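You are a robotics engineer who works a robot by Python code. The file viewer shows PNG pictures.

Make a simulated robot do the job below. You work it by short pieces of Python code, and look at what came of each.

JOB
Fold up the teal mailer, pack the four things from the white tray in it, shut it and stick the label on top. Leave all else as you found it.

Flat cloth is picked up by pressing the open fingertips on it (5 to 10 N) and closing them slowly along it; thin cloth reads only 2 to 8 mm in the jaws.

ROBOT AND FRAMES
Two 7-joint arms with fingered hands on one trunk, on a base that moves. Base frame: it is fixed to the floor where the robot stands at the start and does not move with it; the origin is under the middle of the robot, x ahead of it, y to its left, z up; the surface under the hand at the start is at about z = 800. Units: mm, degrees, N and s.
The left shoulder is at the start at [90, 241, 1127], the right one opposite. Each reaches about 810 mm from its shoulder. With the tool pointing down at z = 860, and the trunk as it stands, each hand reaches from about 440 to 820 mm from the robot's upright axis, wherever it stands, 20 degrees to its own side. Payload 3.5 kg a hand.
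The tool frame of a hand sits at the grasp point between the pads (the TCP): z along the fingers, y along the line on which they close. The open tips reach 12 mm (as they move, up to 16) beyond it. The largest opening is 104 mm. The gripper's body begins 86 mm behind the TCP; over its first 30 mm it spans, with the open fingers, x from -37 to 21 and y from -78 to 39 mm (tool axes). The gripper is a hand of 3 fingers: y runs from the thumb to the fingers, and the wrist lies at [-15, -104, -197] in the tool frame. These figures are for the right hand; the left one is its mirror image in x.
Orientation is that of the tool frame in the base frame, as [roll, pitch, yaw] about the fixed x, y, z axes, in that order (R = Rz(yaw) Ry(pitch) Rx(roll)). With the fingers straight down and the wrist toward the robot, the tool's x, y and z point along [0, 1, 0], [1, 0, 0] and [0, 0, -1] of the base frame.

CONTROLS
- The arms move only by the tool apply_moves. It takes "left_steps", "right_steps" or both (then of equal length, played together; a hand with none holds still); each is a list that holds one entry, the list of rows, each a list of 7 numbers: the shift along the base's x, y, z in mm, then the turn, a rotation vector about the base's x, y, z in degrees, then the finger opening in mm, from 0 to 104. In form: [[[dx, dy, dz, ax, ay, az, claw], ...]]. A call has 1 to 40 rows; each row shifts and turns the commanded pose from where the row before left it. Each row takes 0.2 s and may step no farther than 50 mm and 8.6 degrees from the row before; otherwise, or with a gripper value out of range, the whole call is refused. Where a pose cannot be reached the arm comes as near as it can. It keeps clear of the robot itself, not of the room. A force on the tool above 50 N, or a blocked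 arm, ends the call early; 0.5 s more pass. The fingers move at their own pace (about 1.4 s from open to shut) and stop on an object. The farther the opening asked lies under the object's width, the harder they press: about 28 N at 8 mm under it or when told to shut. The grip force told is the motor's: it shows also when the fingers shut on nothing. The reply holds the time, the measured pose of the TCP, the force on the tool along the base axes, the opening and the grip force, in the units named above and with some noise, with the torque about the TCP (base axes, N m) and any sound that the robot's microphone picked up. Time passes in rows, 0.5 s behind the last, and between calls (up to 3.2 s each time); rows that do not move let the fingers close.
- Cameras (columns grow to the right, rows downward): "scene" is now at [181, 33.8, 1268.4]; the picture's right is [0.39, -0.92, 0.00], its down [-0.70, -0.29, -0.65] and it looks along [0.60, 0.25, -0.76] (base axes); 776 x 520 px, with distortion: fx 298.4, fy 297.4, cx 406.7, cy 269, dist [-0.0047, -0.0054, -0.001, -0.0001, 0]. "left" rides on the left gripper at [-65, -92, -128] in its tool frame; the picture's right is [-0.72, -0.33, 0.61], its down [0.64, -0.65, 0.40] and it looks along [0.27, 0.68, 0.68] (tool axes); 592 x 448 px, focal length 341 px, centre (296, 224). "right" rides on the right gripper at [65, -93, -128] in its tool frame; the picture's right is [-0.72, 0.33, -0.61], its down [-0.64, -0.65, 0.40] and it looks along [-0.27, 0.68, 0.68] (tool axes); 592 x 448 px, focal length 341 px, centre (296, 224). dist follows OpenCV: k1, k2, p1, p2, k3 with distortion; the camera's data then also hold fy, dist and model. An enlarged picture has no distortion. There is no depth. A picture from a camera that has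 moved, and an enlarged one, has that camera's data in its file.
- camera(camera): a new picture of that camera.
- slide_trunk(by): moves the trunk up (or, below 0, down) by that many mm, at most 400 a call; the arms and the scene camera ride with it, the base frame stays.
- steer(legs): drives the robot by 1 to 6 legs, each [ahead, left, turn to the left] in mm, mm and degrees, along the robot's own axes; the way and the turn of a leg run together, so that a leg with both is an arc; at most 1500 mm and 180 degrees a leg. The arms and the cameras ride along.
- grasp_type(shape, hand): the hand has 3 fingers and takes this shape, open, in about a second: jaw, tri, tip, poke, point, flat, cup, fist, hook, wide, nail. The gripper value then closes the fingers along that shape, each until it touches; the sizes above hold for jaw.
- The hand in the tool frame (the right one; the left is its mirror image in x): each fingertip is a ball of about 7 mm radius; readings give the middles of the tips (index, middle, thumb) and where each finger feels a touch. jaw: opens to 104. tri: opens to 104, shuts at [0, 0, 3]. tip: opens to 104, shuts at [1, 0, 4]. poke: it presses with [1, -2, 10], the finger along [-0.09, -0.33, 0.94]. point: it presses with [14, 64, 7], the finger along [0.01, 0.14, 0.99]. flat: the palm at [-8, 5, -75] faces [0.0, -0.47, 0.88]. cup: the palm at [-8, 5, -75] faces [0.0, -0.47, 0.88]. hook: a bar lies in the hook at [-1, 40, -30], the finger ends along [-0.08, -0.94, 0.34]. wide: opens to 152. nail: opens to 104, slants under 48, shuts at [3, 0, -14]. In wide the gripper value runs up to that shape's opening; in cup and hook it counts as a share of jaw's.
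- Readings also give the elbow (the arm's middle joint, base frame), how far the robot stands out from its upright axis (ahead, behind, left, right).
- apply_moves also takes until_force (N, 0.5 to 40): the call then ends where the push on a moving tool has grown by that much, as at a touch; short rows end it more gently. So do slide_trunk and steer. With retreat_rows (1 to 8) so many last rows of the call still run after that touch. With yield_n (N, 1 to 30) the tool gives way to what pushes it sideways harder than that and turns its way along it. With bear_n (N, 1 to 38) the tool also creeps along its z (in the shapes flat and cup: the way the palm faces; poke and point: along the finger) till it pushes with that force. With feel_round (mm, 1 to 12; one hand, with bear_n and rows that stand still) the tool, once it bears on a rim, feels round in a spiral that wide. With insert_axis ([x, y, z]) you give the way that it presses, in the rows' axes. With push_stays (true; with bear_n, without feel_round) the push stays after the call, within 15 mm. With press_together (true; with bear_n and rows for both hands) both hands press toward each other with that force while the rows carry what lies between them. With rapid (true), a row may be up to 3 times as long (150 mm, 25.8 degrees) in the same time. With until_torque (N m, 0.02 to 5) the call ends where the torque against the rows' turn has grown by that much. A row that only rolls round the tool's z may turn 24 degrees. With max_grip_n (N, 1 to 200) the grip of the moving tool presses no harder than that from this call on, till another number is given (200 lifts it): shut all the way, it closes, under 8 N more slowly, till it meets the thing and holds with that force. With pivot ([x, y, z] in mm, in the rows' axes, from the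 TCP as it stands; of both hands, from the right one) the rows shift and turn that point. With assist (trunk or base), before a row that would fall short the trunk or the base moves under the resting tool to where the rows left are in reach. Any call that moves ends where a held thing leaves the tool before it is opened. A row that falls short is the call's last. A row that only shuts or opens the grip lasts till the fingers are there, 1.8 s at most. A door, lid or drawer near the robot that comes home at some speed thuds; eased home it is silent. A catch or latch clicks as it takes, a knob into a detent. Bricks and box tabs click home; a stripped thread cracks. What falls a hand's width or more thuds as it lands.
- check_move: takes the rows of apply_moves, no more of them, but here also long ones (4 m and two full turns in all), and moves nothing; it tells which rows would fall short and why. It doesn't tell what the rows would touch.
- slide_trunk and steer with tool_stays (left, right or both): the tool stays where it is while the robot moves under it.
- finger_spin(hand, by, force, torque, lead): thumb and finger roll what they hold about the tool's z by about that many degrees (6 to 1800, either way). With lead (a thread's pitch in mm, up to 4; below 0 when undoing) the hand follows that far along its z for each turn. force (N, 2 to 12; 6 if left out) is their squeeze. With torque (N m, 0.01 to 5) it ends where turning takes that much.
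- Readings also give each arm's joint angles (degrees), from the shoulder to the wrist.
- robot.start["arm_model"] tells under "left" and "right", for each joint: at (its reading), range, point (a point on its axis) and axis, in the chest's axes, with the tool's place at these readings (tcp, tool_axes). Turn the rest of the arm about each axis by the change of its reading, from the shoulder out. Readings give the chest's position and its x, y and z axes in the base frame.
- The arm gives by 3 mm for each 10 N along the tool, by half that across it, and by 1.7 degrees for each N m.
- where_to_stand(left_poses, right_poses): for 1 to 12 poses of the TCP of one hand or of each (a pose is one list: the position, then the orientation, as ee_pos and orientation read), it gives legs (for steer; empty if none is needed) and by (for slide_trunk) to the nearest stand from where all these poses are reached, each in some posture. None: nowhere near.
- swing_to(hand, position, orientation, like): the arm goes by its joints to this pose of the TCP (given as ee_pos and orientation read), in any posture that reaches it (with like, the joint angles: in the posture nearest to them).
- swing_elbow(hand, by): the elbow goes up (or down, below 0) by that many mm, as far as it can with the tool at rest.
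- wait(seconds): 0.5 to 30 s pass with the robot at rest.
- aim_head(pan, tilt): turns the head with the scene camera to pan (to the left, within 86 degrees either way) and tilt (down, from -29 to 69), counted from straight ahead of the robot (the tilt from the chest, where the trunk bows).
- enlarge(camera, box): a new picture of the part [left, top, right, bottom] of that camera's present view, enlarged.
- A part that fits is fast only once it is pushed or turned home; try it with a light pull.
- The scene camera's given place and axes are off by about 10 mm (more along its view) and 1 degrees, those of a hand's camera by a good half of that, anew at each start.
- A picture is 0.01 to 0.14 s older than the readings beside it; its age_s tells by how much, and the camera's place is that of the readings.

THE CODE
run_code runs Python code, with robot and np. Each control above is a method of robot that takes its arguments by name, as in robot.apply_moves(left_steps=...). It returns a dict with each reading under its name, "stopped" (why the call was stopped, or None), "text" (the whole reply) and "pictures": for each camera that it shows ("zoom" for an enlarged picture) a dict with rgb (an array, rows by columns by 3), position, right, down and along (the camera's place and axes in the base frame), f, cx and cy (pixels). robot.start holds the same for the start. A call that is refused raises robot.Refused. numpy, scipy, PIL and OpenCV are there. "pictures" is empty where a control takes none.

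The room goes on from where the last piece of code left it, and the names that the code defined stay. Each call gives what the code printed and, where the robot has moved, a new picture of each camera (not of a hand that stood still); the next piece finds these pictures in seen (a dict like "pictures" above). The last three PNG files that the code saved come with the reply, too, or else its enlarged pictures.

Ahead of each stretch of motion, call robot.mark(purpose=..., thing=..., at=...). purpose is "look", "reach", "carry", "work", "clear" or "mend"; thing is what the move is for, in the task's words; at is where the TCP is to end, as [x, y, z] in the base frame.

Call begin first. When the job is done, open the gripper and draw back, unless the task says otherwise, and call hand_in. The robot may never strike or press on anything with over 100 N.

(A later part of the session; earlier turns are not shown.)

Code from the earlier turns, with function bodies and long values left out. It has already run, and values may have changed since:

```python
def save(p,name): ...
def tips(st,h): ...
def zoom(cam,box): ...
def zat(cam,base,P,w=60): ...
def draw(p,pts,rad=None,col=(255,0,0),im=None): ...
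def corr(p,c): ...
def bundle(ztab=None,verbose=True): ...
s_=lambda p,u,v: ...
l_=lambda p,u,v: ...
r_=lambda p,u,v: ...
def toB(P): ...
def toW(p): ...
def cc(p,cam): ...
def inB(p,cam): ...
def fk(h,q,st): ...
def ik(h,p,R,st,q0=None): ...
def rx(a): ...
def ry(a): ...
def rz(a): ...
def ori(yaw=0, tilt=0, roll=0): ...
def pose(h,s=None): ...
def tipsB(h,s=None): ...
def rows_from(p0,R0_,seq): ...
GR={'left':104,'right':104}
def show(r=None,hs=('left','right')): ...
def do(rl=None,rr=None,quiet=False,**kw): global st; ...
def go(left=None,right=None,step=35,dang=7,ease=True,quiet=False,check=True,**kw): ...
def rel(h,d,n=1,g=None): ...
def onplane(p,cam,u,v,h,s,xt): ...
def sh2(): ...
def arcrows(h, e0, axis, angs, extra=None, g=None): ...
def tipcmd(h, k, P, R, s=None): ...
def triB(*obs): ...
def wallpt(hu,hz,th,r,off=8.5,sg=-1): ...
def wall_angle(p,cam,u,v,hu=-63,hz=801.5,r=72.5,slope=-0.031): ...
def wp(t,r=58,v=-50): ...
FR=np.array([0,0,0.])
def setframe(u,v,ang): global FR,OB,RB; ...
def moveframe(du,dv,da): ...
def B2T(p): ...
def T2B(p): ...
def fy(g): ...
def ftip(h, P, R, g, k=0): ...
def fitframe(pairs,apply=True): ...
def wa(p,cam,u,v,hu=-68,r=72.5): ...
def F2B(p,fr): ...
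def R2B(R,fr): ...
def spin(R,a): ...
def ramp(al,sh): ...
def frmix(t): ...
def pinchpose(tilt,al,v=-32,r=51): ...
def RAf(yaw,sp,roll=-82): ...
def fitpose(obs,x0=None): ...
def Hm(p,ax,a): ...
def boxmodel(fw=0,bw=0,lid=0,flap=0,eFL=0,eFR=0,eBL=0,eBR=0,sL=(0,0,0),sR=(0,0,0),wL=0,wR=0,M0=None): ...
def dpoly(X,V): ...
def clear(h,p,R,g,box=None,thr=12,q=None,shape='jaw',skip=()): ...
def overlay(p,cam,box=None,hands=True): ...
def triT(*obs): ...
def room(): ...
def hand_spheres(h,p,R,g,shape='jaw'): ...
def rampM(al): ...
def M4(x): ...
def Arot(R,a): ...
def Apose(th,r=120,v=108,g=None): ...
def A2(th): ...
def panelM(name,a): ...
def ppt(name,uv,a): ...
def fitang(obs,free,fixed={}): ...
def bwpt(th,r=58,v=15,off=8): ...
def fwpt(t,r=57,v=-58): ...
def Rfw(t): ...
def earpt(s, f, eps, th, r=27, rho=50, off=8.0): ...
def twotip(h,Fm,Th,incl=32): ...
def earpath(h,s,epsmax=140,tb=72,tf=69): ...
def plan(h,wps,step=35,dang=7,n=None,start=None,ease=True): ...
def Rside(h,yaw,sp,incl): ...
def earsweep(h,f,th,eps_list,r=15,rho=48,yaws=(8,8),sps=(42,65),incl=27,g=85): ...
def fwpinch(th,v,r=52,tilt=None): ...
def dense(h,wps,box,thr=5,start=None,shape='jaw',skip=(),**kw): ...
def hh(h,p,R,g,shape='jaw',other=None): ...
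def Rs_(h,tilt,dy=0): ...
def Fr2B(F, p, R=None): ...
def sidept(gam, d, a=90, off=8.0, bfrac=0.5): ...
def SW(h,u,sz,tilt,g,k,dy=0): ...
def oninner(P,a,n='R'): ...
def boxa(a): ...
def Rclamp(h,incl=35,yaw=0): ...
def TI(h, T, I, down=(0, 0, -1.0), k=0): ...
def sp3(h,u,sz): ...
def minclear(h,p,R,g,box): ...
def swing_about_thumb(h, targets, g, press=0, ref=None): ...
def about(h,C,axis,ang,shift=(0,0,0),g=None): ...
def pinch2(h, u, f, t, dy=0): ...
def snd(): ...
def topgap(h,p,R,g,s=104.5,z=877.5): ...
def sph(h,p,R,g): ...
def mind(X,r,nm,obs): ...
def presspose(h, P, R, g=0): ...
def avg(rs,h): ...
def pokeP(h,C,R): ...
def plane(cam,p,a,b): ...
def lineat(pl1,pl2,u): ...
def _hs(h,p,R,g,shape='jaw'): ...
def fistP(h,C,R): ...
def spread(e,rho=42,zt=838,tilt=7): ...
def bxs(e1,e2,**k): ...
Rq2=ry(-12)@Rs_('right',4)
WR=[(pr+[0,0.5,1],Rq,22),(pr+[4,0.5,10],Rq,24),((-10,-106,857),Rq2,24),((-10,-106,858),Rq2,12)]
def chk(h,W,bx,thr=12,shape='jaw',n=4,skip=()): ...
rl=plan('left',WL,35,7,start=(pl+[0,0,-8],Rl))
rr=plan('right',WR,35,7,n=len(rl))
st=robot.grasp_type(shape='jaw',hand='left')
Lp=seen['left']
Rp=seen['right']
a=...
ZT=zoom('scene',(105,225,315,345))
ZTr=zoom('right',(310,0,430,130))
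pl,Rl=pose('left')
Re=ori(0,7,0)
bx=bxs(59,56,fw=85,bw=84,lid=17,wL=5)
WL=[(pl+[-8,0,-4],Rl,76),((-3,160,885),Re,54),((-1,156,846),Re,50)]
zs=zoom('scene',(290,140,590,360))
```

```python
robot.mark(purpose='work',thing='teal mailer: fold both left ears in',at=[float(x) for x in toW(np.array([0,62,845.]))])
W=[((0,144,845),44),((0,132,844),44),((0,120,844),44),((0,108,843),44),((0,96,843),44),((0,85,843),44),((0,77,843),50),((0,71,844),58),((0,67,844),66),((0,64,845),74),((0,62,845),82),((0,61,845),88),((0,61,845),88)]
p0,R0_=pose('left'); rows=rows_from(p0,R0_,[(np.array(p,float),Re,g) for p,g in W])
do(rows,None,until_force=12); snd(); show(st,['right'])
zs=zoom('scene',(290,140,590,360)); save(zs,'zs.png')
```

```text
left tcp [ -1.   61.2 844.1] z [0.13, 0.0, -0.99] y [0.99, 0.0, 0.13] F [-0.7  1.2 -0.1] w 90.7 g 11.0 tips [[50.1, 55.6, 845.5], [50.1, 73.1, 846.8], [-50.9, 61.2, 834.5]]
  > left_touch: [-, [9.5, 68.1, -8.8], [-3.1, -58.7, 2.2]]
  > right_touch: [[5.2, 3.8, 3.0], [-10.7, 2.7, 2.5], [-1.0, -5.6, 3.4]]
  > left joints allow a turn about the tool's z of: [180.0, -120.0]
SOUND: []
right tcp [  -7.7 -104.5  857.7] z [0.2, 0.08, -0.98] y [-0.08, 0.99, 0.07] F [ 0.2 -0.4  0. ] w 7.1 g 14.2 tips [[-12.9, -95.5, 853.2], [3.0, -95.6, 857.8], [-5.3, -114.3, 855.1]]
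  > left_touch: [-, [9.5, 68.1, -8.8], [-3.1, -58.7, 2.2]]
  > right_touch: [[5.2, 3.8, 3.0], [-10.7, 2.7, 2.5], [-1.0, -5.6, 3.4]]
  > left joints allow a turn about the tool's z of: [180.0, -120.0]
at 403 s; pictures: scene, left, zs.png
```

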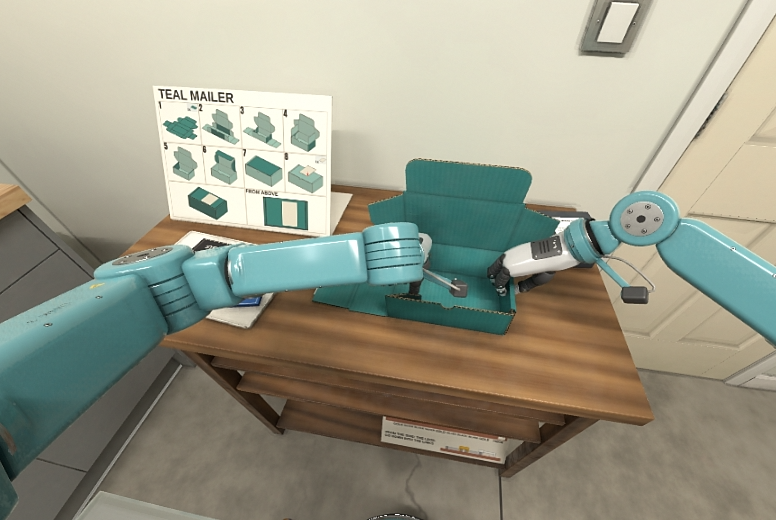

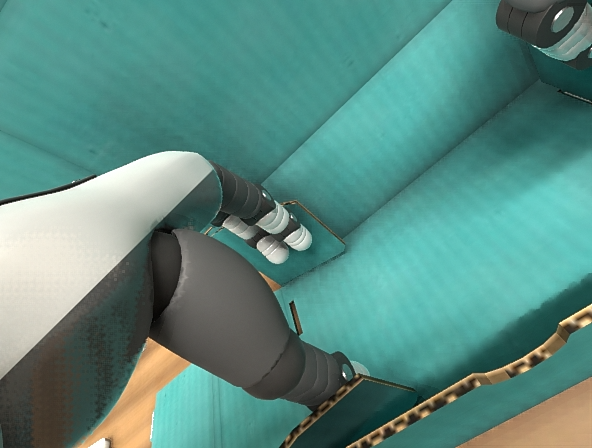

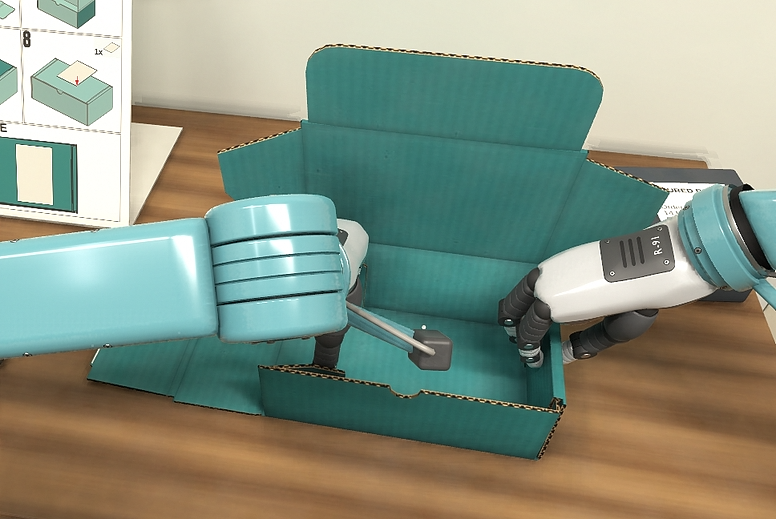

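```python
Lp=seen['left']
a=fitang([('base',(-68,-106),('scene',zs,538,458)),('front',(-140,106),('scene',zs,260,366)),('base',(-68,106),('scene',zs,265,415)),('innerL',(-60.5,260),('scene',zs,87,379)),('lid',(269,-98),('scene',zs,588,150)),('lid',(269,98),('scene',zs,303,120)),
 ('eFL',(-121,167),('left',Lp,358,375)),('eFL',(-70,167),('left',Lp,416,390)),('eBL',(121,167),('left',Lp,296,201)),('eBL',(70,167),('left',Lp,346,246)),('base',(48.5,104.6),('left',Lp,289,304))],
 dict(yaw=0,du=0,dv=0,fw=84,lid=14,eFL=160,eBL=160),dict(bw=84))
```

```text
{'yaw': 0.2, 'du': 3.0, 'dv': 0.5, 'fw': 84.1, 'lid': 16.8, 'eFL': 155.0, 'eBL': 169.0} res [2.7 0.3 0.4 0.6 0.6 0.2 0.8 0.3 1.5 1.9 2.5]
at 403 s; pictures: none, as the robot has not moved
```

```python
moveframe(a['du'],a['dv'],a['yaw'])
pl,Rl=pose('left'); print(pl)
pre=SW('left',-38,(282,809),45,50,2,dy=8)
WL=[(pl+[-6,2,20],Rl,84),(pl+[-8,8,62],Rl,66),((-22,165,915),ori(-32,18),54),((-36,245,885),ori(-70,38),50),(pre[0]+[0,3,18],pre[1],50),pre]
print(chk('left',WL,bxs(88,88,lid=17,wL=4),thr=14,skip=('eFL','eBL')))
W2=WL+[SW('left',-38,(246,809),45,50,2,dy=8),SW('left',-30,(235,830),50,50,2,dy=6)]
rows=plan('left',W2,35,7); t=robot.check_move(left_steps=[rows]); print(len(rows),t['text'][:400])
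print(pre[0],clear('left',*pre,bxs(88,88),30))
```

```text
frame [-24.5 -20.1  -0.8]
[ -3.8  60.7 844.1]
{'front:thumb1': (4, np.float64(1.0)), 'lid:mid2': (10, np.float64(2.0)), 'front:thumb0': (7, np.float64(1.25)), 'wingL:mid2': (11, np.float64(2.25)), 'table:thumb0': (2, np.float64(6.0)), 'tray:thumb2': (8, np.float64(6.0))}
21 every row is in reach
left fingertips at the last pose, as now bent (base frame): [[588.0, 392.0, 887.0], [604.0, 389.0, 890.0], [600.0, 444.0, 825.0]]
[-35.  260.9 834.2] {'table:thumb0': 2, 'tray:cam0': 17, 'tray:thumb2': 8, 'innerL:thumb0': 15}
at 403 s; pictures: scene
```

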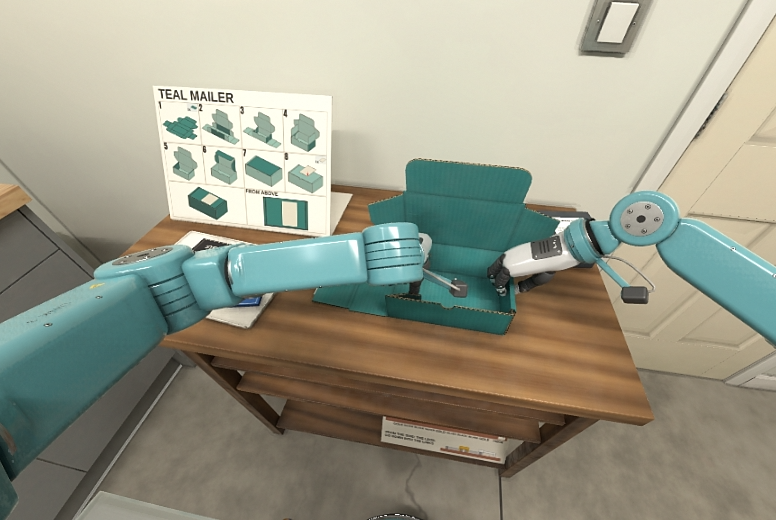

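```python
do(rel('left',(-4.5,0,0),2,g=99)+rel('left',(0,0,0),1,g=99),None)
Lp=robot.camera(camera='left')['pictures']['left']; save(Lp,'l0.png')
pl,Rl=pose('left')
robot.mark(purpose='reach',thing='teal mailer: edge of the left side panel',at=[float(x) for x in toW(pre[0])])
WL=[(pl+[1,2,14],Rl,84),(pl+[-2,8,62],Rl,64),((-22,165,915),ori(-32,18),54),((-34,235,895),ori(-66,34),50)]
go(left=WL,step=35); snd(); show(st,['right'])
zs=zoom('scene',(290,140,590,360)); save(zs,'zs.png')
```

```text
left tcp [ -7.   60.8 843.4] z [0.13, 0.0, -0.99] y [0.99, 0.0, 0.13] F [0.7 0.4 0.5] w 93.0 g 0.2 tips [[48.7, 54.8, 847.7], [46.5, 71.3, 845.3], [-60.1, 60.5, 833.5]]
  > left_touch: [[-10.3, 62.1, 9.2], [10.9, 69.5, -8.7], [-4.5, -62.9, 0.7]]
  > right_touch: [[5.0, 4.4, 3.1], [-11.2, 2.5, 2.6], [-0.9, -6.1, 4.0]]
  > left joints allow a turn about the tool's z of: [210.0, -110.0]
left tcp [-34.4 235.9 895.3] z [0.22, -0.51, -0.83] y [0.33, -0.76, 0.56] F [-1.  -0.6  0.6] w 50.6 g 0.1 tips [[-28.0, 206.6, 910.5], [-12.9, 213.1, 910.6], [-45.3, 258.8, 874.5]]
  > right_touch: [[6.5, 3.5, 2.8], [-10.6, 3.7, 2.9], [0.3, -5.7, 3.0]]
  > left joints allow a turn about the tool's z of: [140.0, -30.0]
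SOUND: []
right tcp [ -10.9 -104.9  857.6] z [0.2, 0.08, -0.98] y [-0.08, 0.99, 0.07] F [0.2 1.2 0.3] w 6.1 g 14.2 tips [[-18.2, -96.9, 852.8], [1.2, -94.5, 856.8], [-9.9, -115.7, 855.4]]
  > right_touch: [[6.5, 3.5, 2.8], [-10.6, 3.7, 2.9], [0.3, -5.7, 3.0]]
  > left joints allow a turn about the tool's z of: [140.0, -30.0]
at 409 s; pictures: scene, left, l0.png, zs.png
```

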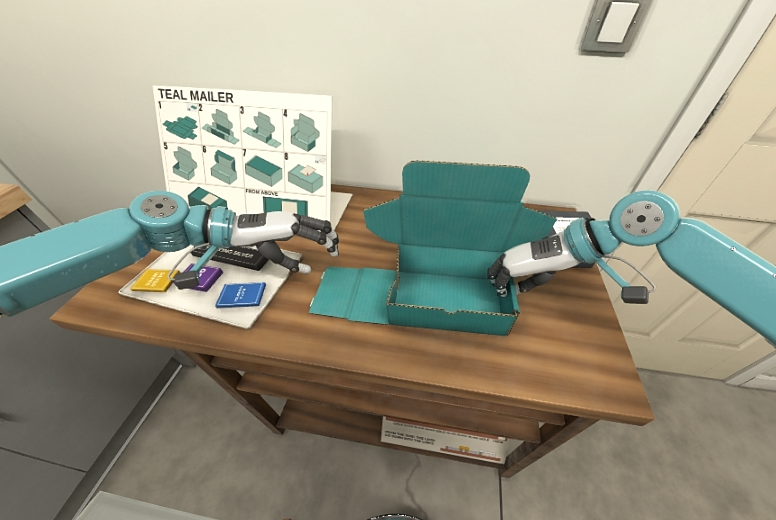

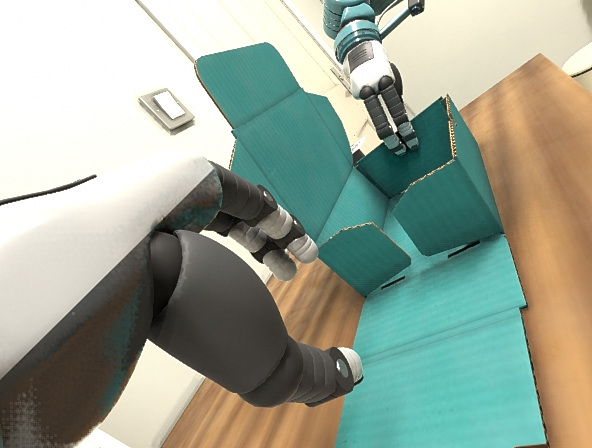

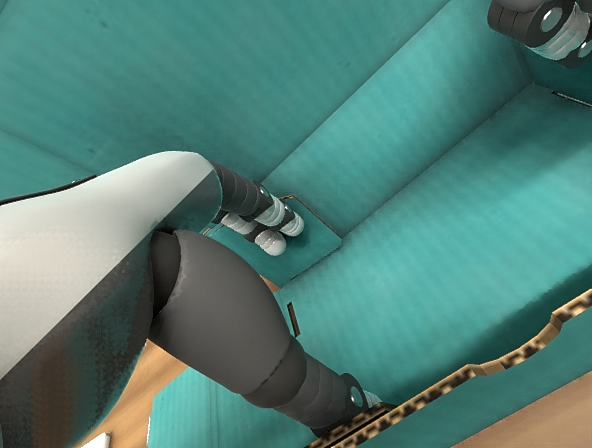

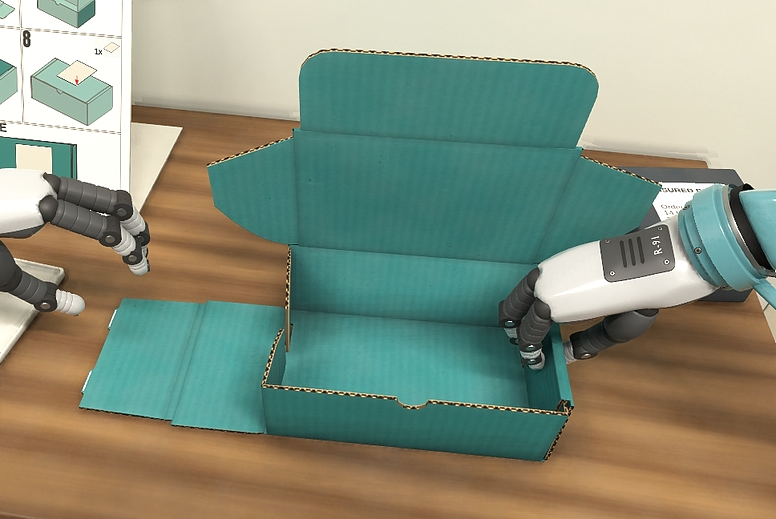

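```python
Lp=seen['left']
a=fitang([('base',(-68,-106),('scene',zs,544,461)),('front',(-140,106),('scene',zs,263,386)),('base',(-68,106),('scene',zs,266,433)),('innerL',(-60.5,260),('scene',zs,80,407)),('innerL',(60.5,260),('scene',zs,123,299)),('lid',(269,-98),('scene',zs,581,149)),('lid',(269,98),('scene',zs,295,130)),('back',(140,106),('scene',zs,289,246)),
 ('eFL',(-121,167),('left',Lp,393,212)),('eFL',(-70,167),('left',Lp,422,255)),('eBL',(121,167),('left',Lp,375,223)),('eBL',(70,167),('left',Lp,411,263)),('sideL',(-68,182),('left',Lp,527,307)),('front',(-140,106),('left',Lp,456,159)),('back',(140,106),('left',Lp,318,257)),('base',(-68,108),('left',Lp,504,234))],
 dict(yaw=3,du=-5,dv=0,fw=84,bw=84,lid=14,eFL=90,eBL=90))
moveframe(a['du'],a['dv'],a['yaw']); show()
```

```text
{'yaw': 4.3, 'du': -7.9, 'dv': -0.9, 'fw': 82.8, 'bw': 87.6, 'lid': 11.3, 'eFL': 99.5, 'eBL': 114.9} res [2.9 1.1 2.1 0.2 0.5 1.5 0.2 0.5 2.6 4.9 0.9 2.2 2.  2.1 4.5 4.4]
frame [-32.4 -20.9   3.5]
left tcp [ -8.7 238.1 895.3] z [0.18, -0.53, -0.83] y [0.28, -0.78, 0.56] F [-1.  -0.6  0.6] w 50.6 g 0.1 tips [[-4.5, 208.4, 910.5], [11.0, 213.8, 910.6], [-17.8, 261.8, 874.5]]
right tcp [ -10.8 -103.5  857.6] z [0.21, 0.07, -0.98] y [-0.01, 1.0, 0.07] F [0.3 1.2 0.3] w 6.1 g 14.2 tips [[-17.5, -94.9, 852.8], [2.0, -94.0, 856.8], [-10.6, -114.3, 855.4]]
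  > right_touch: [[6.5, 3.5, 2.8], [-10.6, 3.7, 2.9], [0.3, -5.7, 3.0]]
  > left joints allow a turn about the tool's z of: [140.0, -30.0]
at 409 s; pictures: none, as the robot has not moved
```

```python
z1=zoom('left',(300,140,520,306)); save(z1,'z1.png'); z2=zoom('scene',(365,225,435,335)); save(z2,'z2.png'); z3=zoom('right',(220,40,420,191)); save(z3,'z3.png')
```

```text
at 409 s; pictures: z1.png, z2.png, z3.png
```

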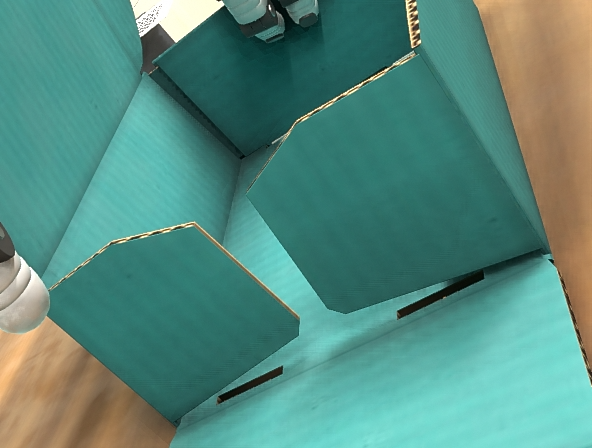

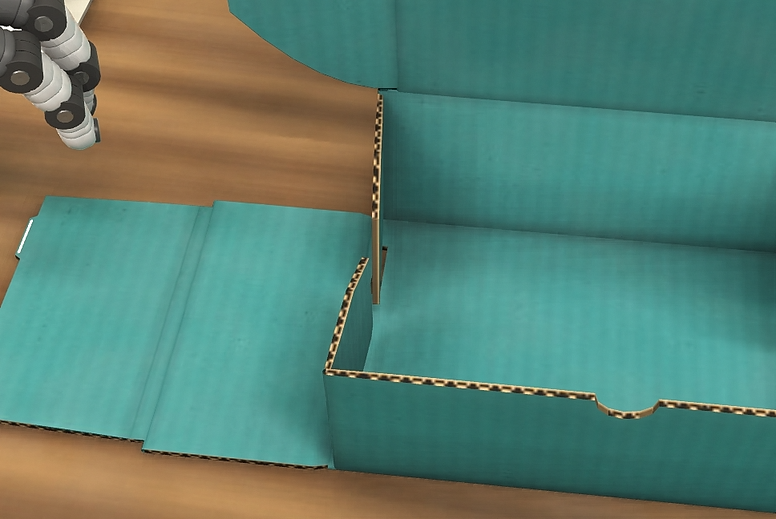

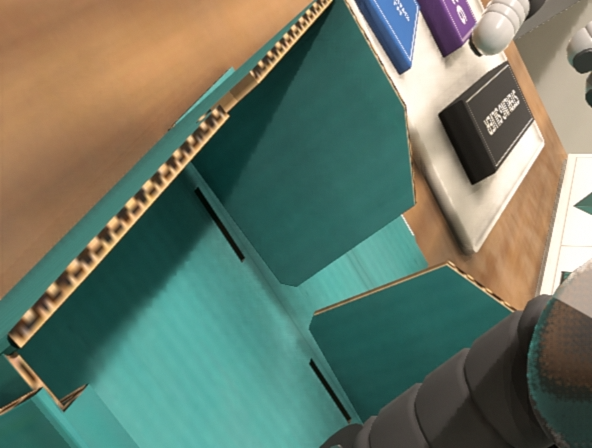

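```python
for n,o in (('Btip',(('left',z1,196,224),('scene',z2,376,216),('right',z3,450,263))),('Ftip',(('left',z1,247,194),('scene',z2,364,259),('right',z3,414,204))),('Bhinge',(('left',z1,50,290),('scene',z2,380,94))),('Fhinge',(('left',z1,414,54),('scene',z2,329,371))),('Fmid',(('left',z1,296,122),('right',z3,406,110))),('slotF',(('left',z1,397,313),('right',z3,243,262)))):
    print(n,*triB(*o))
```

```text
Btip [  6.9  98.6 864.4] [0.9, 1.0, 1.2]
Ftip [-14.3 100.7 863.6] [1.6, 0.9, 1.5]
Bhinge [ 62.8 104.2 876.9] [1.6, 1.6]
Fhinge [-76.3 105.8 874.7] [0.4, 0.4]
Fmid [-39.6  98.6 874.6] [0.7, 0.7]
slotF [-24.6  98.6 804.2] [1.1, 1.1]
at 409 s; pictures: none, as the robot has not moved
```

```python
Rh=ori(-90,27,3)
F=lambda u,s,z,R=Rh:(ftip('left',(u,s,z),R,50,3),R,50)
W=[F(-4,130,897,ori(-80,30,2)),F(-4,88,884),F(-4,84,862),F(-4,86,850),F(-4,95,849),F(-4,101.5,849)]
print(chk('left',W,bxs(96,97,fw=83,bw=87,lid=12,wL=4),thr=8))
robot.mark(purpose='work',thing='teal mailer: set the left ears square',at=[float(x) for x in toW(W[-1][0])])
go(left=W,step=30); show(st,['right'])
z2=zoom('scene',(365,225,435,335)); save(z2,'z2.png')
```

```text
{'eFL:idx0': (-7, np.float64(5.75)), 'eBL:mid0': (-3, np.float64(5.25)), 'eFL:idx1': (-8, np.float64(5.5)), 'eBL:mid1': (-3, np.float64(5.75))}
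left tcp [ -8.4 132.2 836.6] z [0.06, -0.45, -0.89] y [-0.0, -0.89, 0.45] F [-0.   0.9 -0.8] w 50.6 g 0.1 tips [[-14.1, 101.0, 847.6], [2.2, 101.3, 848.6], [-8.8, 160.1, 819.2]]
  > right_touch: [[7.1, 5.5, 2.8], [-11.0, 3.6, 3.3], [-0.4, -6.4, 2.5]]
  > left joints allow a turn about the tool's z of: [130.0, -30.0]
right tcp [ -11.  -103.2  857.8] z [0.21, 0.07, -0.98] y [-0.01, 1.0, 0.07] F [-0.6  0.   0.3] w 6.1 g 13.6 tips [[-17.6, -94.6, 853.0], [1.9, -93.7, 857.0], [-10.8, -114.0, 855.6]]
  > right_touch: [[7.1, 5.5, 2.8], [-11.0, 3.6, 3.3], [-0.4, -6.4, 2.5]]
  > left joints allow a turn about the tool's z of: [130.0, -30.0]
at 411 s; pictures: scene, left, z2.png
```

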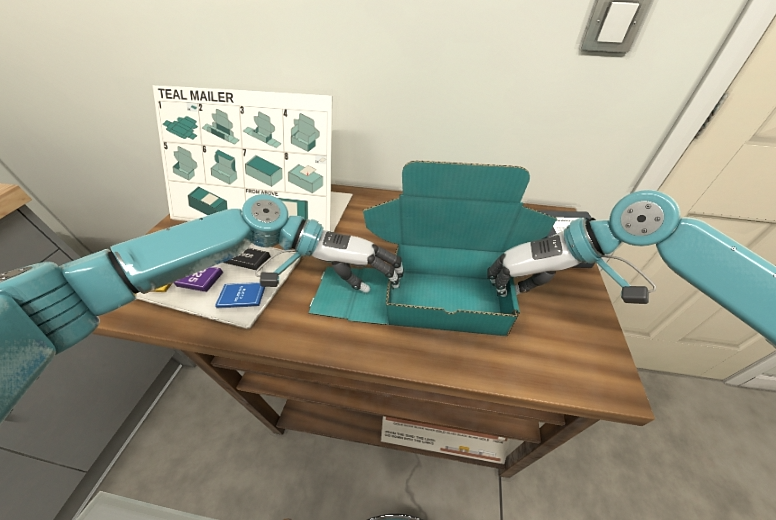

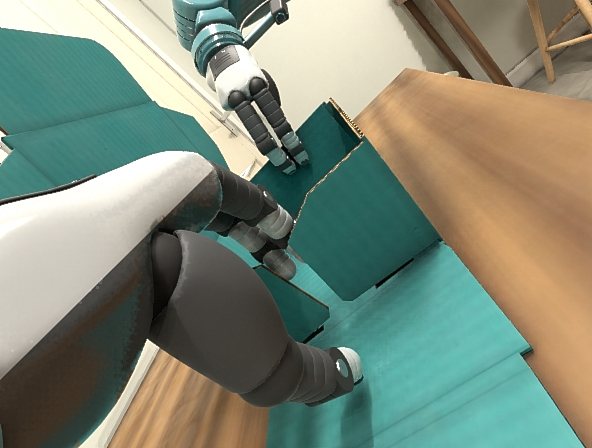

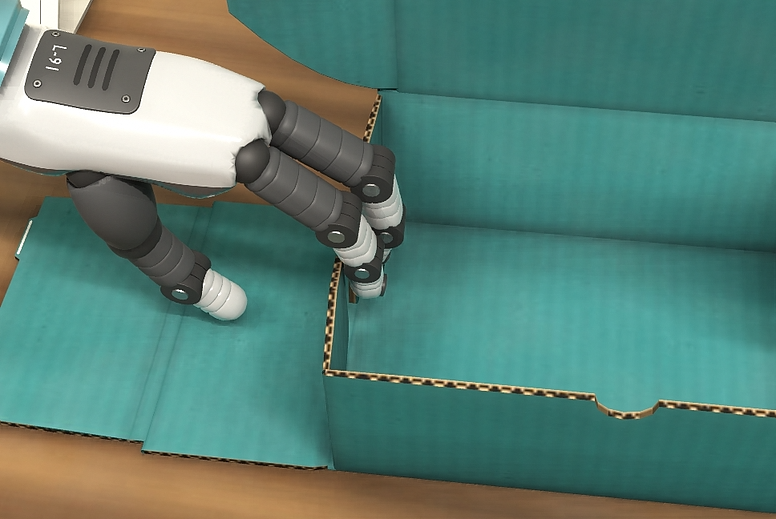

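```python
pre=SW('left',-36,(277,810.5),42,50,2,dy=5)
W=[F(-4,96,858),F(-4,98,890),((-22,215,895),ori(-88,36,1),50),(pre[0]+[0,4,26],pre[1],50),pre]
print(chk('left',W,bxs(88,88,fw=83,bw=87,lid=12,wL=4),thr=10))
rl=plan('left',W,30,7); n=len(rl); print(n)
PR0=pose('right'); Cb=np.array([69,-104,799.5])
seq=[about('right',Cb,(0,1,0),t) for t in np.r_[np.zeros(n-6),[1.5,4,7,9.5,11.3,12]]]
rr=rows_from(*PR0,seq)
print(robot.check_move(left_steps=[rl],right_steps=[rr])['text'][:60])
robot.mark(purpose='reach',thing='teal mailer: edge of the left side panel',at=[float(x) for x in toW(pre[0])])
do(rl,rr); snd()
zs=zoom('scene',(260,190,470,350)); save(zs,'zs.png')
```

```text
{'eFL:idx1': (-3, np.float64(0.25)), 'eFL:mid0': (9, np.float64(0.25)), 'eBL:mid0': (1, np.float64(0.25)), 'eFL:idx0': (3, np.float64(1.0)), 'table:thumb0': (4, np.float64(5.0))}
9
every row is in reach
left fingertips at the last pose, as n
left tcp [-33.3 254.1 835.4] z [0.05, -0.67, -0.74] y [0.06, -0.74, 0.67] F [-0.3  0.8  0.3] w 50.7 g 0.1 tips [[-36.9, 226.8, 854.6], [-20.5, 228.1, 854.7], [-35.9, 276.1, 811.2]]
right tcp [   2.3 -105.   874.5] z [-0.0, 0.06, -1.0] y [0.01, 1.0, 0.06] F [ 0.7  0.  -0.8] w 6.1 g 13.9 tips [[-5.2, -96.4, 871.2], [14.7, -95.5, 871.0], [2.1, -115.8, 872.3]]
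  > right_touch: [[6.8, 3.9, 2.9], [-11.0, 3.5, 2.4], [0.1, -5.9, 3.5]]
  > left joints allow a turn about the tool's z of: [100.0, -60.0]
  > right joints allow a turn about the tool's z of: [220.0, -110.0]
SOUND: []
at 413 s; pictures: scene, right, left, zs.png
```

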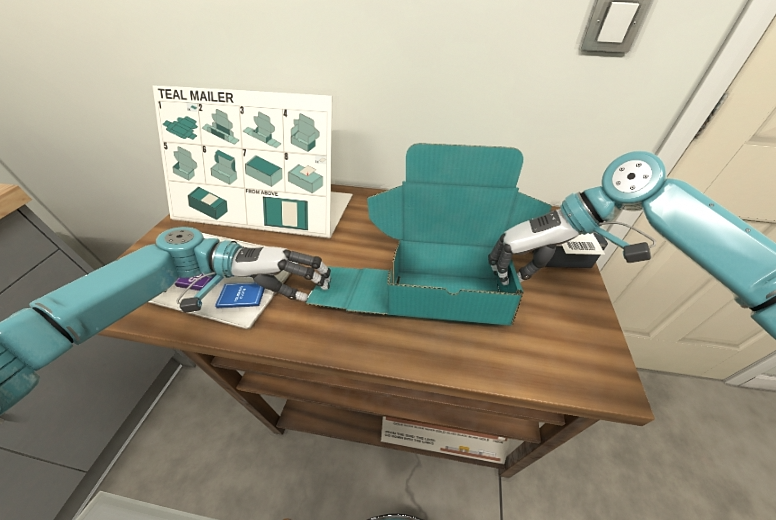

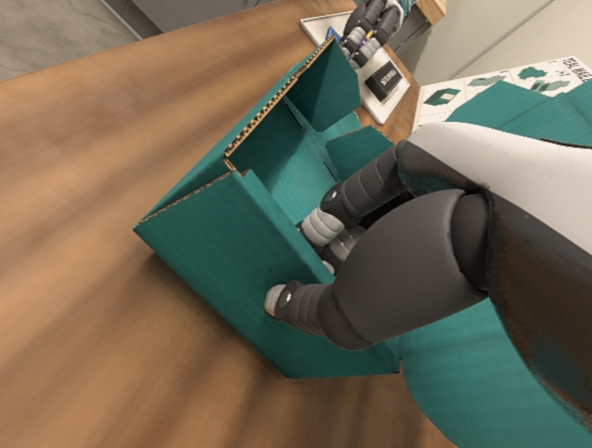

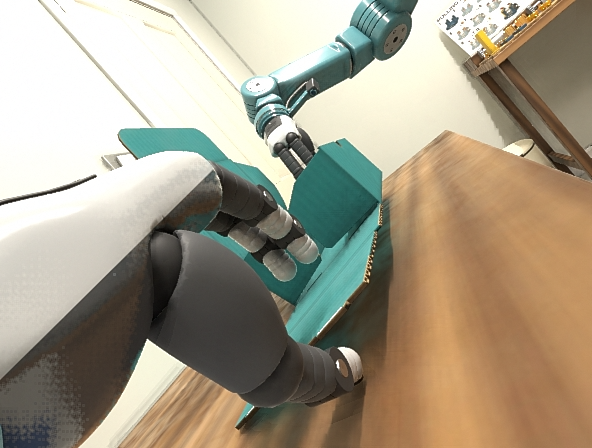

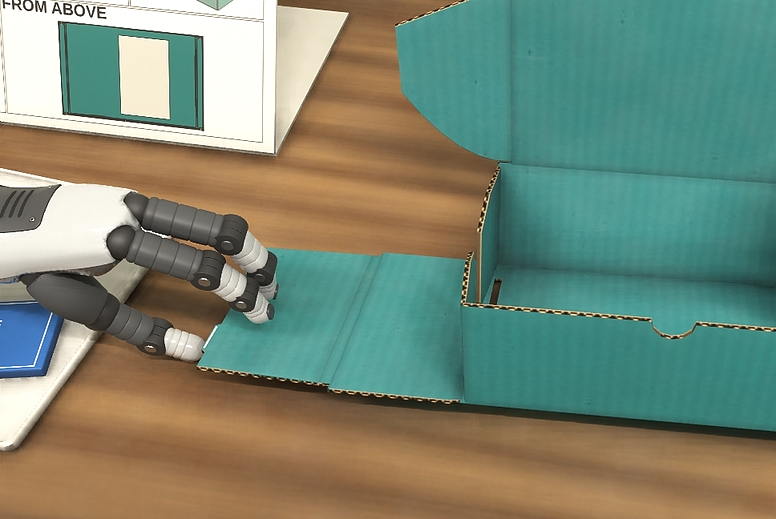

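```python
Lp=seen['left']
print(triB(('left',Lp,366,283),('scene',zs,198,369)), triB(('left',Lp,348,305),('scene',zs,203,349)), triB(('left',Lp,318,339),('scene',zs,217,325)))
print(triB(('left',Lp,347,365),('scene',zs,190,347)))
```

```text
(array([-62.1, 257.9, 832.5]), [0.3, 0.3]) (array([-48.2, 260.1, 830.5]), [1.0, 1.0]) (array([-25.3, 260.5, 825.1]), [0.3, 0.3])
(array([-35.9, 275.9, 814.6]), [0.8, 0.8])
at 413 s; pictures: none, as the robot has not moved
```

```python
robot.mark(purpose='work',thing='teal mailer: thumb under the left side panel',at=[float(x) for x in toW(SW('left',-33,(240,812),44,50,2,dy=5)[0])])
seqL=[SW('left',u,(s,z),t,50,2,dy=5) for u,s,z,t in [(-36,270,810.5,42),(-36,259,810.5,42),(-36,249,810.5,42),(-35,243,811,43),(-34,241,811.5,44),(-33,240,812,44),(-33,240,812,44),(-33,240,812,44)]]
rl=rows_from(*pose('left'),seqL)
rr=rows_from(*pose('right'),[about('right',Cb,(0,1,0),-t) for t in (0,0,0,1.5,5,8.5,11,12)])
do(rl,rr); snd()
zs=zoom('scene',(290,140,590,360)); save(zs,'zs.png')
```

```text
left tcp [-32.3 218.8 836.8] z [0.06, -0.69, -0.72] y [0.07, -0.71, 0.7] F [ 0.5  0.9 -0.4] w 51.1 g 0.1 tips [[-35.6, 192.2, 857.0], [-19.3, 193.6, 857.1], [-35.2, 241.1, 811.4]]
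right tcp [ -10.7 -104.   858.8] z [0.2, 0.07, -0.98] y [-0.0, 1.0, 0.07] F [ 0.8 -1.1 -1.2] w 6.0 g 13.8 tips [[-17.4, -95.4, 854.0], [0.4, -95.9, 858.9], [-11.7, -114.5, 854.8]]
  > left_touch: [-, -, [-1.5, -32.7, -27.0]]
  > right_touch: [[6.9, 3.3, 2.9], [-10.7, 2.8, 2.7], [0.4, -5.9, 3.7]]
  > left joints allow a turn about the tool's z of: [110.0, -60.0]
  > right joints allow a turn about the tool's z of: [130.0, -140.0]
SOUND: []
at 415 s; pictures: scene, right, left, zs.png
```

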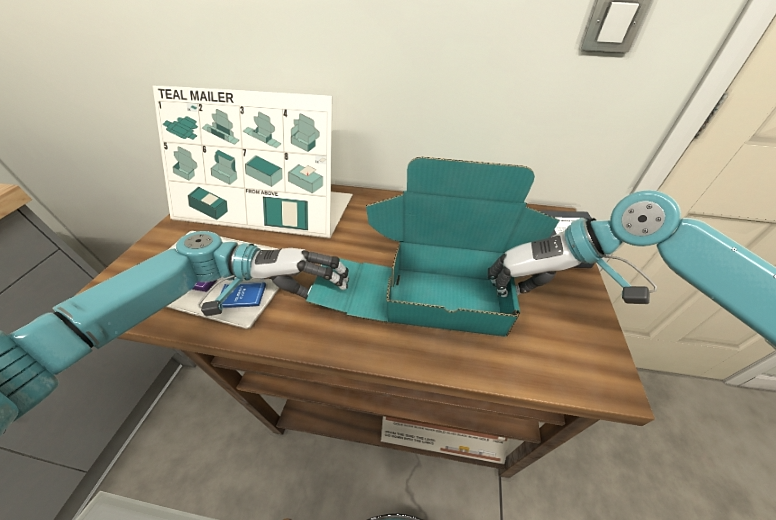

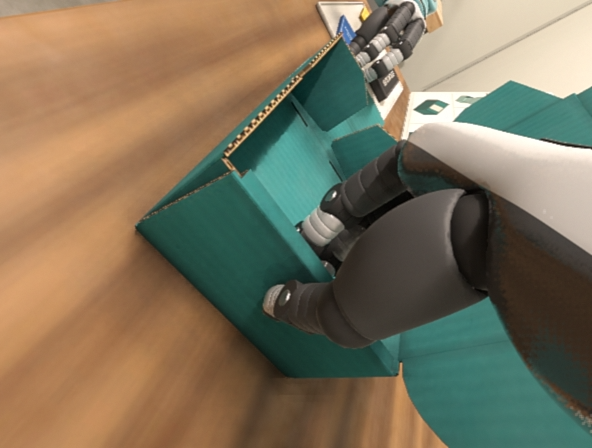

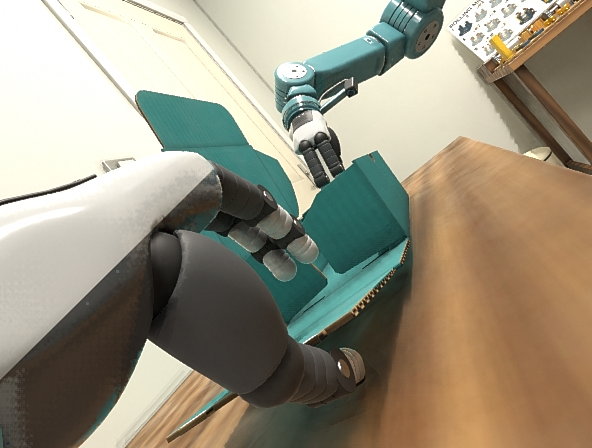

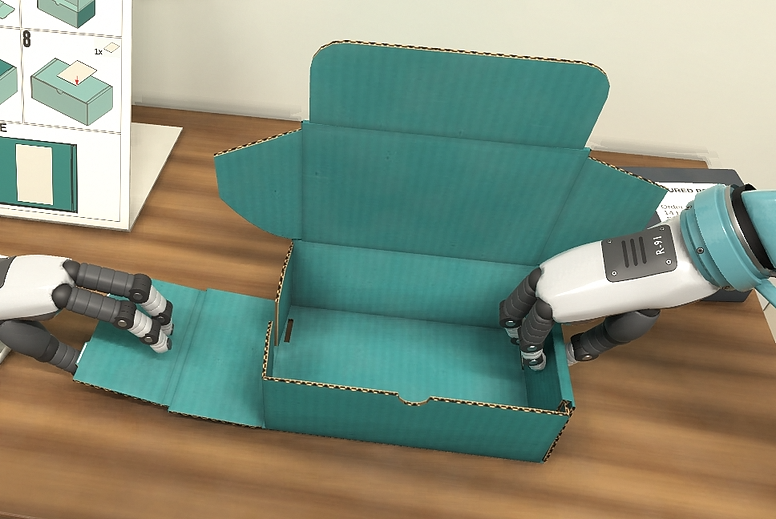

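```python
pr,Rq=pose('right'); Rb=ry(-10)@Rs_('right',8)
W=[(pr+[0,0,0.5],Rq,24),(pr+[-2,0,14],Rq,26),(pr+[-4,4,34],Rq,24),((-14,-62,892),Rb,12),((-12,-22,865),Rb,6),((-10,-18,824),Rb,6)]
bx=bxs(88,88,fw=83,bw=87,lid=12,wL=4)
print(dense('right',W+[((-10,-18,812),Rb,6)],bx,thr=12))
robot.mark(purpose='work',thing='teal mailer: hold the box floor down',at=[float(x) for x in toW(np.array([-10,-18,812.]))])
go(right=W,step=30)
do(None,rel('right',(0,0,-30),8),until_force=12); show(st,['left'])
zs=zoom('scene',(290,140,590,360)); save(zs,'zs.png')
```

```text
{'eFR:idx': (7, [-11.0, -104.0, 859.0]), 'eFR:thu': (4, [-11.0, -104.0, 859.0]), 'eBR:mid': (9, [-11.0, -104.0, 859.0]), 'sideR:idx': (10, [-11.0, -104.0, 859.0]), 'sideR:mid': (10, [-11.0, -104.0, 859.0]), 'sideR:thu': (1, [-11.0, -104.0, 859.0]), 'stripR:thu': (5, [-15.0, -90.0, 893.0]), 'innerR:idx': (4, [-11.0, -104.0, 859.0]), 'innerR:mid': (4, [-11.0, -104.0, 859.0]), 'innerR:thu': (5, [-14.0, -83.0, 893.0]), 'stripR:mid': (11, [-13.0, -104.0, 871.0]), 'stripR:idx': (11, [-13.0, -104.0, 878.0]), 'base:idx': (0, [-10.0, -18.0, 812.0]), 'base:thu': (-2, [-10.0, -18.0, 812.0]), 'table:idx': (2, [-10.0, -18.0, 812.0]), 'table:mid': (5, [-10.0, -18.0, 812.0]), 'table:thu': (1, [-10.0, -18.0, 812.0]), 'base:mid': (2, [-10.0, -18.0, 812.0])}
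right tcp [-11.6 -18.7 822.5] z [0.17, 0.14, -0.98] y [-0.02, 0.99, 0.13] F [ 0.2 -0.9  0.7] w 7.2 g 0.0 tips [[-17.4, -9.5, 819.6], [-0.0, -7.9, 822.2], [-11.4, -27.6, 819.6]]
  > right joints allow a turn about the tool's z of: [150.0, -140.0]
STOPPED: stopped in row 5 (right hand): the force on the tool changed by as much as was asked; the commanded pose now lies on the row's line, as far along as the tool got
right tcp [ -8.7 -17.7 816.7] z [0.17, 0.14, -0.98] y [-0.02, 0.99, 0.13] F [-0.5 -0.6  1.5] w 6.4 g 0.1 tips [[-13.9, -7.0, 812.9], [2.8, -6.9, 816.4], [-7.5, -28.6, 812.1]]
  > left_touch: [-, -, [-1.1, -31.6, -25.2]]
  > right_touch: [-, -, [2.6, -15.1, 11.8]]
  > right joints allow a turn about the tool's z of: [150.0, -140.0]
  > stopped in row 5 (right hand): the force on the tool changed by as much as was asked; the commanded pose now lies on the row's line, as far along as the tool got
STOPPED: stopped in row 5 (right hand): the force on the tool changed by as much as was asked; the commanded pose now lies on the row's line, as far along as the tool got
left tcp [-32.4 218.6 836.9] z [0.06, -0.69, -0.72] y [0.07, -0.71, 0.7] F [0.3 0.2 0.1] w 50.6 g 0.0 tips [[-35.8, 192.0, 857.1], [-19.5, 193.5, 857.2], [-34.2, 240.1, 812.0]]
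  > left_touch: [-, -, [-1.1, -31.6, -25.2]]
  > right_touch: [-, -, [2.6, -15.1, 11.8]]
  > right joints allow a turn about the tool's z of: [150.0, -140.0]
  > stopped in row 5 (right hand): the force on the tool changed by as much as was asked; the commanded pose now lies on the row's line, as far along as the tool got
at 419 s; pictures: scene, right, zs.png
```

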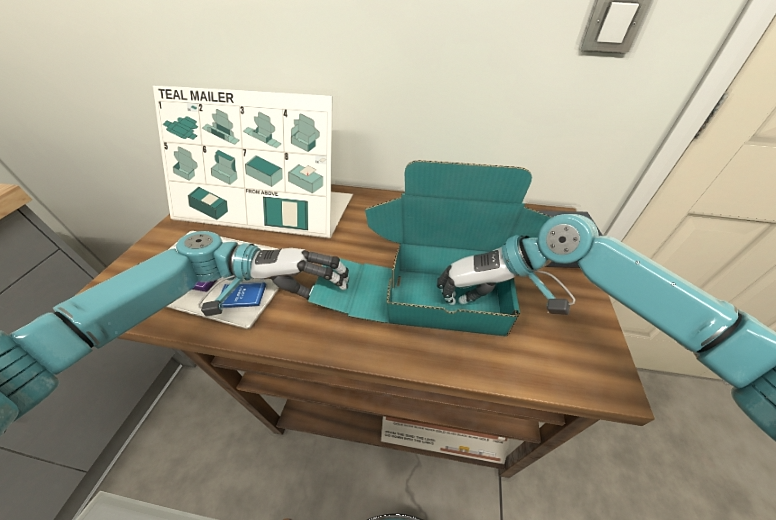

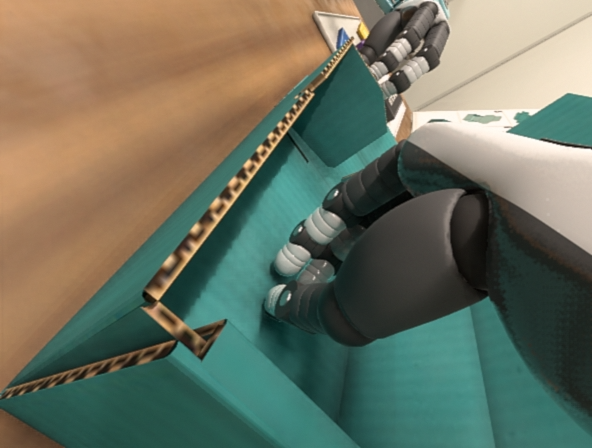

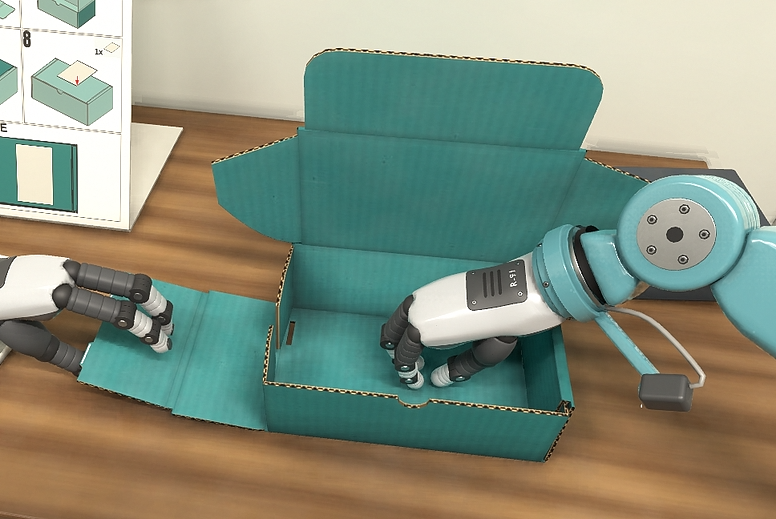

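```python
do(None,rel('right',(0,0,-8),2))
W=[SW('left',u,sidept(g_,d,a_),t,50,2,dy=dy) for u,a_,g_,d,t,dy in [(-32,14,24,49,45,5),(-31,27,45,46,47,4),(-30,44,74,44,49,3),(-29,62,103,43,50,2),(-28,78,121,42,48,1),(-28,88,132,41,45,0)]]
for w,(a_,g_) in zip(W,[(14,24),(27,45),(44,74),(62,103),(78,121),(88,132)]):
    b_=bxs(88,88,fw=83,bw=87,lid=12,wL=4,sL=a_,tL=(g_-a_)/2,iL=(g_-a_)/2); print(w[0],clear('left',*w,b_,10),hh('left',*w))
robot.mark(purpose='work',thing='teal mailer: raise the left side wall',at=[float(x) for x in toW(W[-1][0])])
go(left=W,step=16,until_force=10); show(st,['right'])
zs=zoom('scene',(300,190,480,330)); save(zs,'zs.png')
```

```text
right tcp [-10.9 -18.7 817.1] z [0.18, 0.14, -0.97] y [-0.02, 0.99, 0.13] F [-2.9 -4.  15.3] w 6.8 g 0.0 tips [[-16.1, -8.1, 813.3], [0.7, -7.9, 816.8], [-9.0, -28.6, 814.1]]
  > left_touch: [-, -, [-1.4, -31.9, -25.3]]
  > right_touch: [-, -, [3.1, -13.6, 12.6]]
  > right joints allow a turn about the tool's z of: [150.0, -140.0]
[-30.1 212.2 858.6] {'innerL:thumb1': -3} (154, 'mid0', 'mid2')
[-29.6 196.6 890.8] {'innerL:thumb0': -1} (148, 'mid0', 'mid2')
[-29.  164.7 924. ] {'innerL:thumb0': -1} (126, 'idx0', 'palm0')
[-28.3 122.7 942.7] {'innerL:thumb0': -1} (93, 'mid0', 'palm0')
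[-27.7  87.9 945.4] {'innerL:thumb0': 0} (62, 'mid0', 'palm0')
[-28.   66.  941.3] {'innerL:thumb0': 0} (41, 'mid0', 'palm0')
left tcp [-29.3  67.3 942.7] z [0.01, -0.7, -0.71] y [-0.0, -0.71, 0.7] F [-0.5  6.4  3.6] w 50.9 g 0.1 tips [[-35.2, 41.3, 963.0], [-18.8, 41.2, 963.3], [-29.2, 89.9, 916.8]]
  > left_touch: [-, -, [-4.3, -38.7, 12.0]]
  > right_touch: [-, -, [3.1, -15.9, 12.1]]
  > left joints allow a turn about the tool's z of: [130.0, -30.0]
right tcp [-10.  -18.7 817.4] z [0.18, 0.13, -0.97] y [-0.02, 0.99, 0.13] F [-0.  -4.7 15. ] w 6.0 g 0.2 tips [[-15.1, -8.0, 813.6], [1.6, -7.9, 817.1], [-9.0, -29.8, 813.2]]
  > left_touch: [-, -, [-4.3, -38.7, 12.0]]
  > right_touch: [-, -, [3.1, -15.9, 12.1]]
  > left joints allow a turn about the tool's z of: [130.0, -30.0]
at 429 s; pictures: scene, left, zs.png
```

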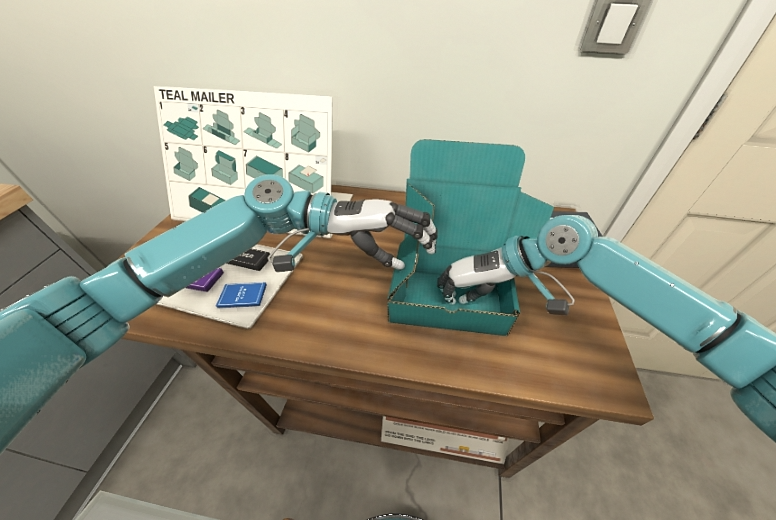

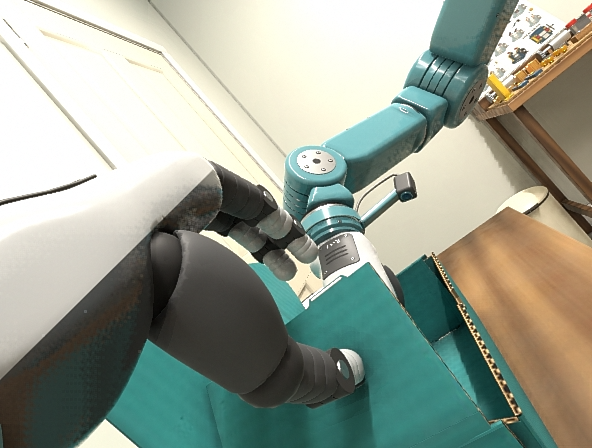

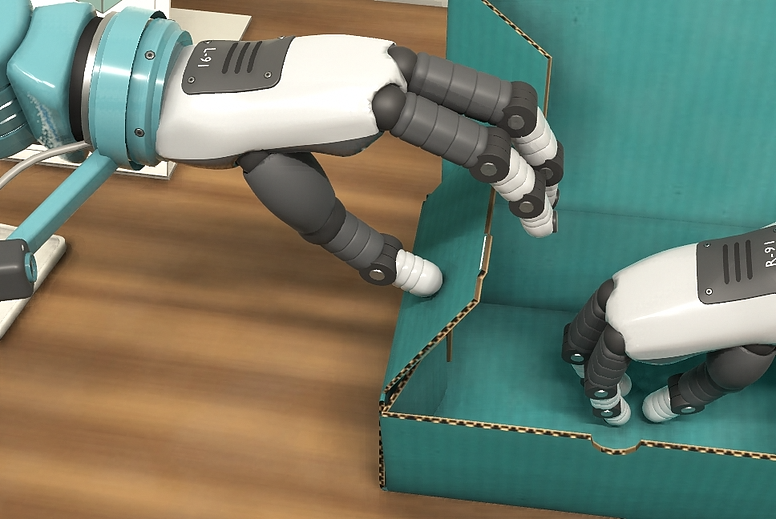

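```python
z1=zoom('scene',(360,130,560,290)); save(z1,'z1.png')
Rp=robot.camera(camera='right')['pictures']['right']; save(Rp,'r.png')
z2=zoom('left',(80,250,380,448)); save(z2,'z2.png')
```

```text
at 429 s; pictures: z1.png, r.png, z2.png
```

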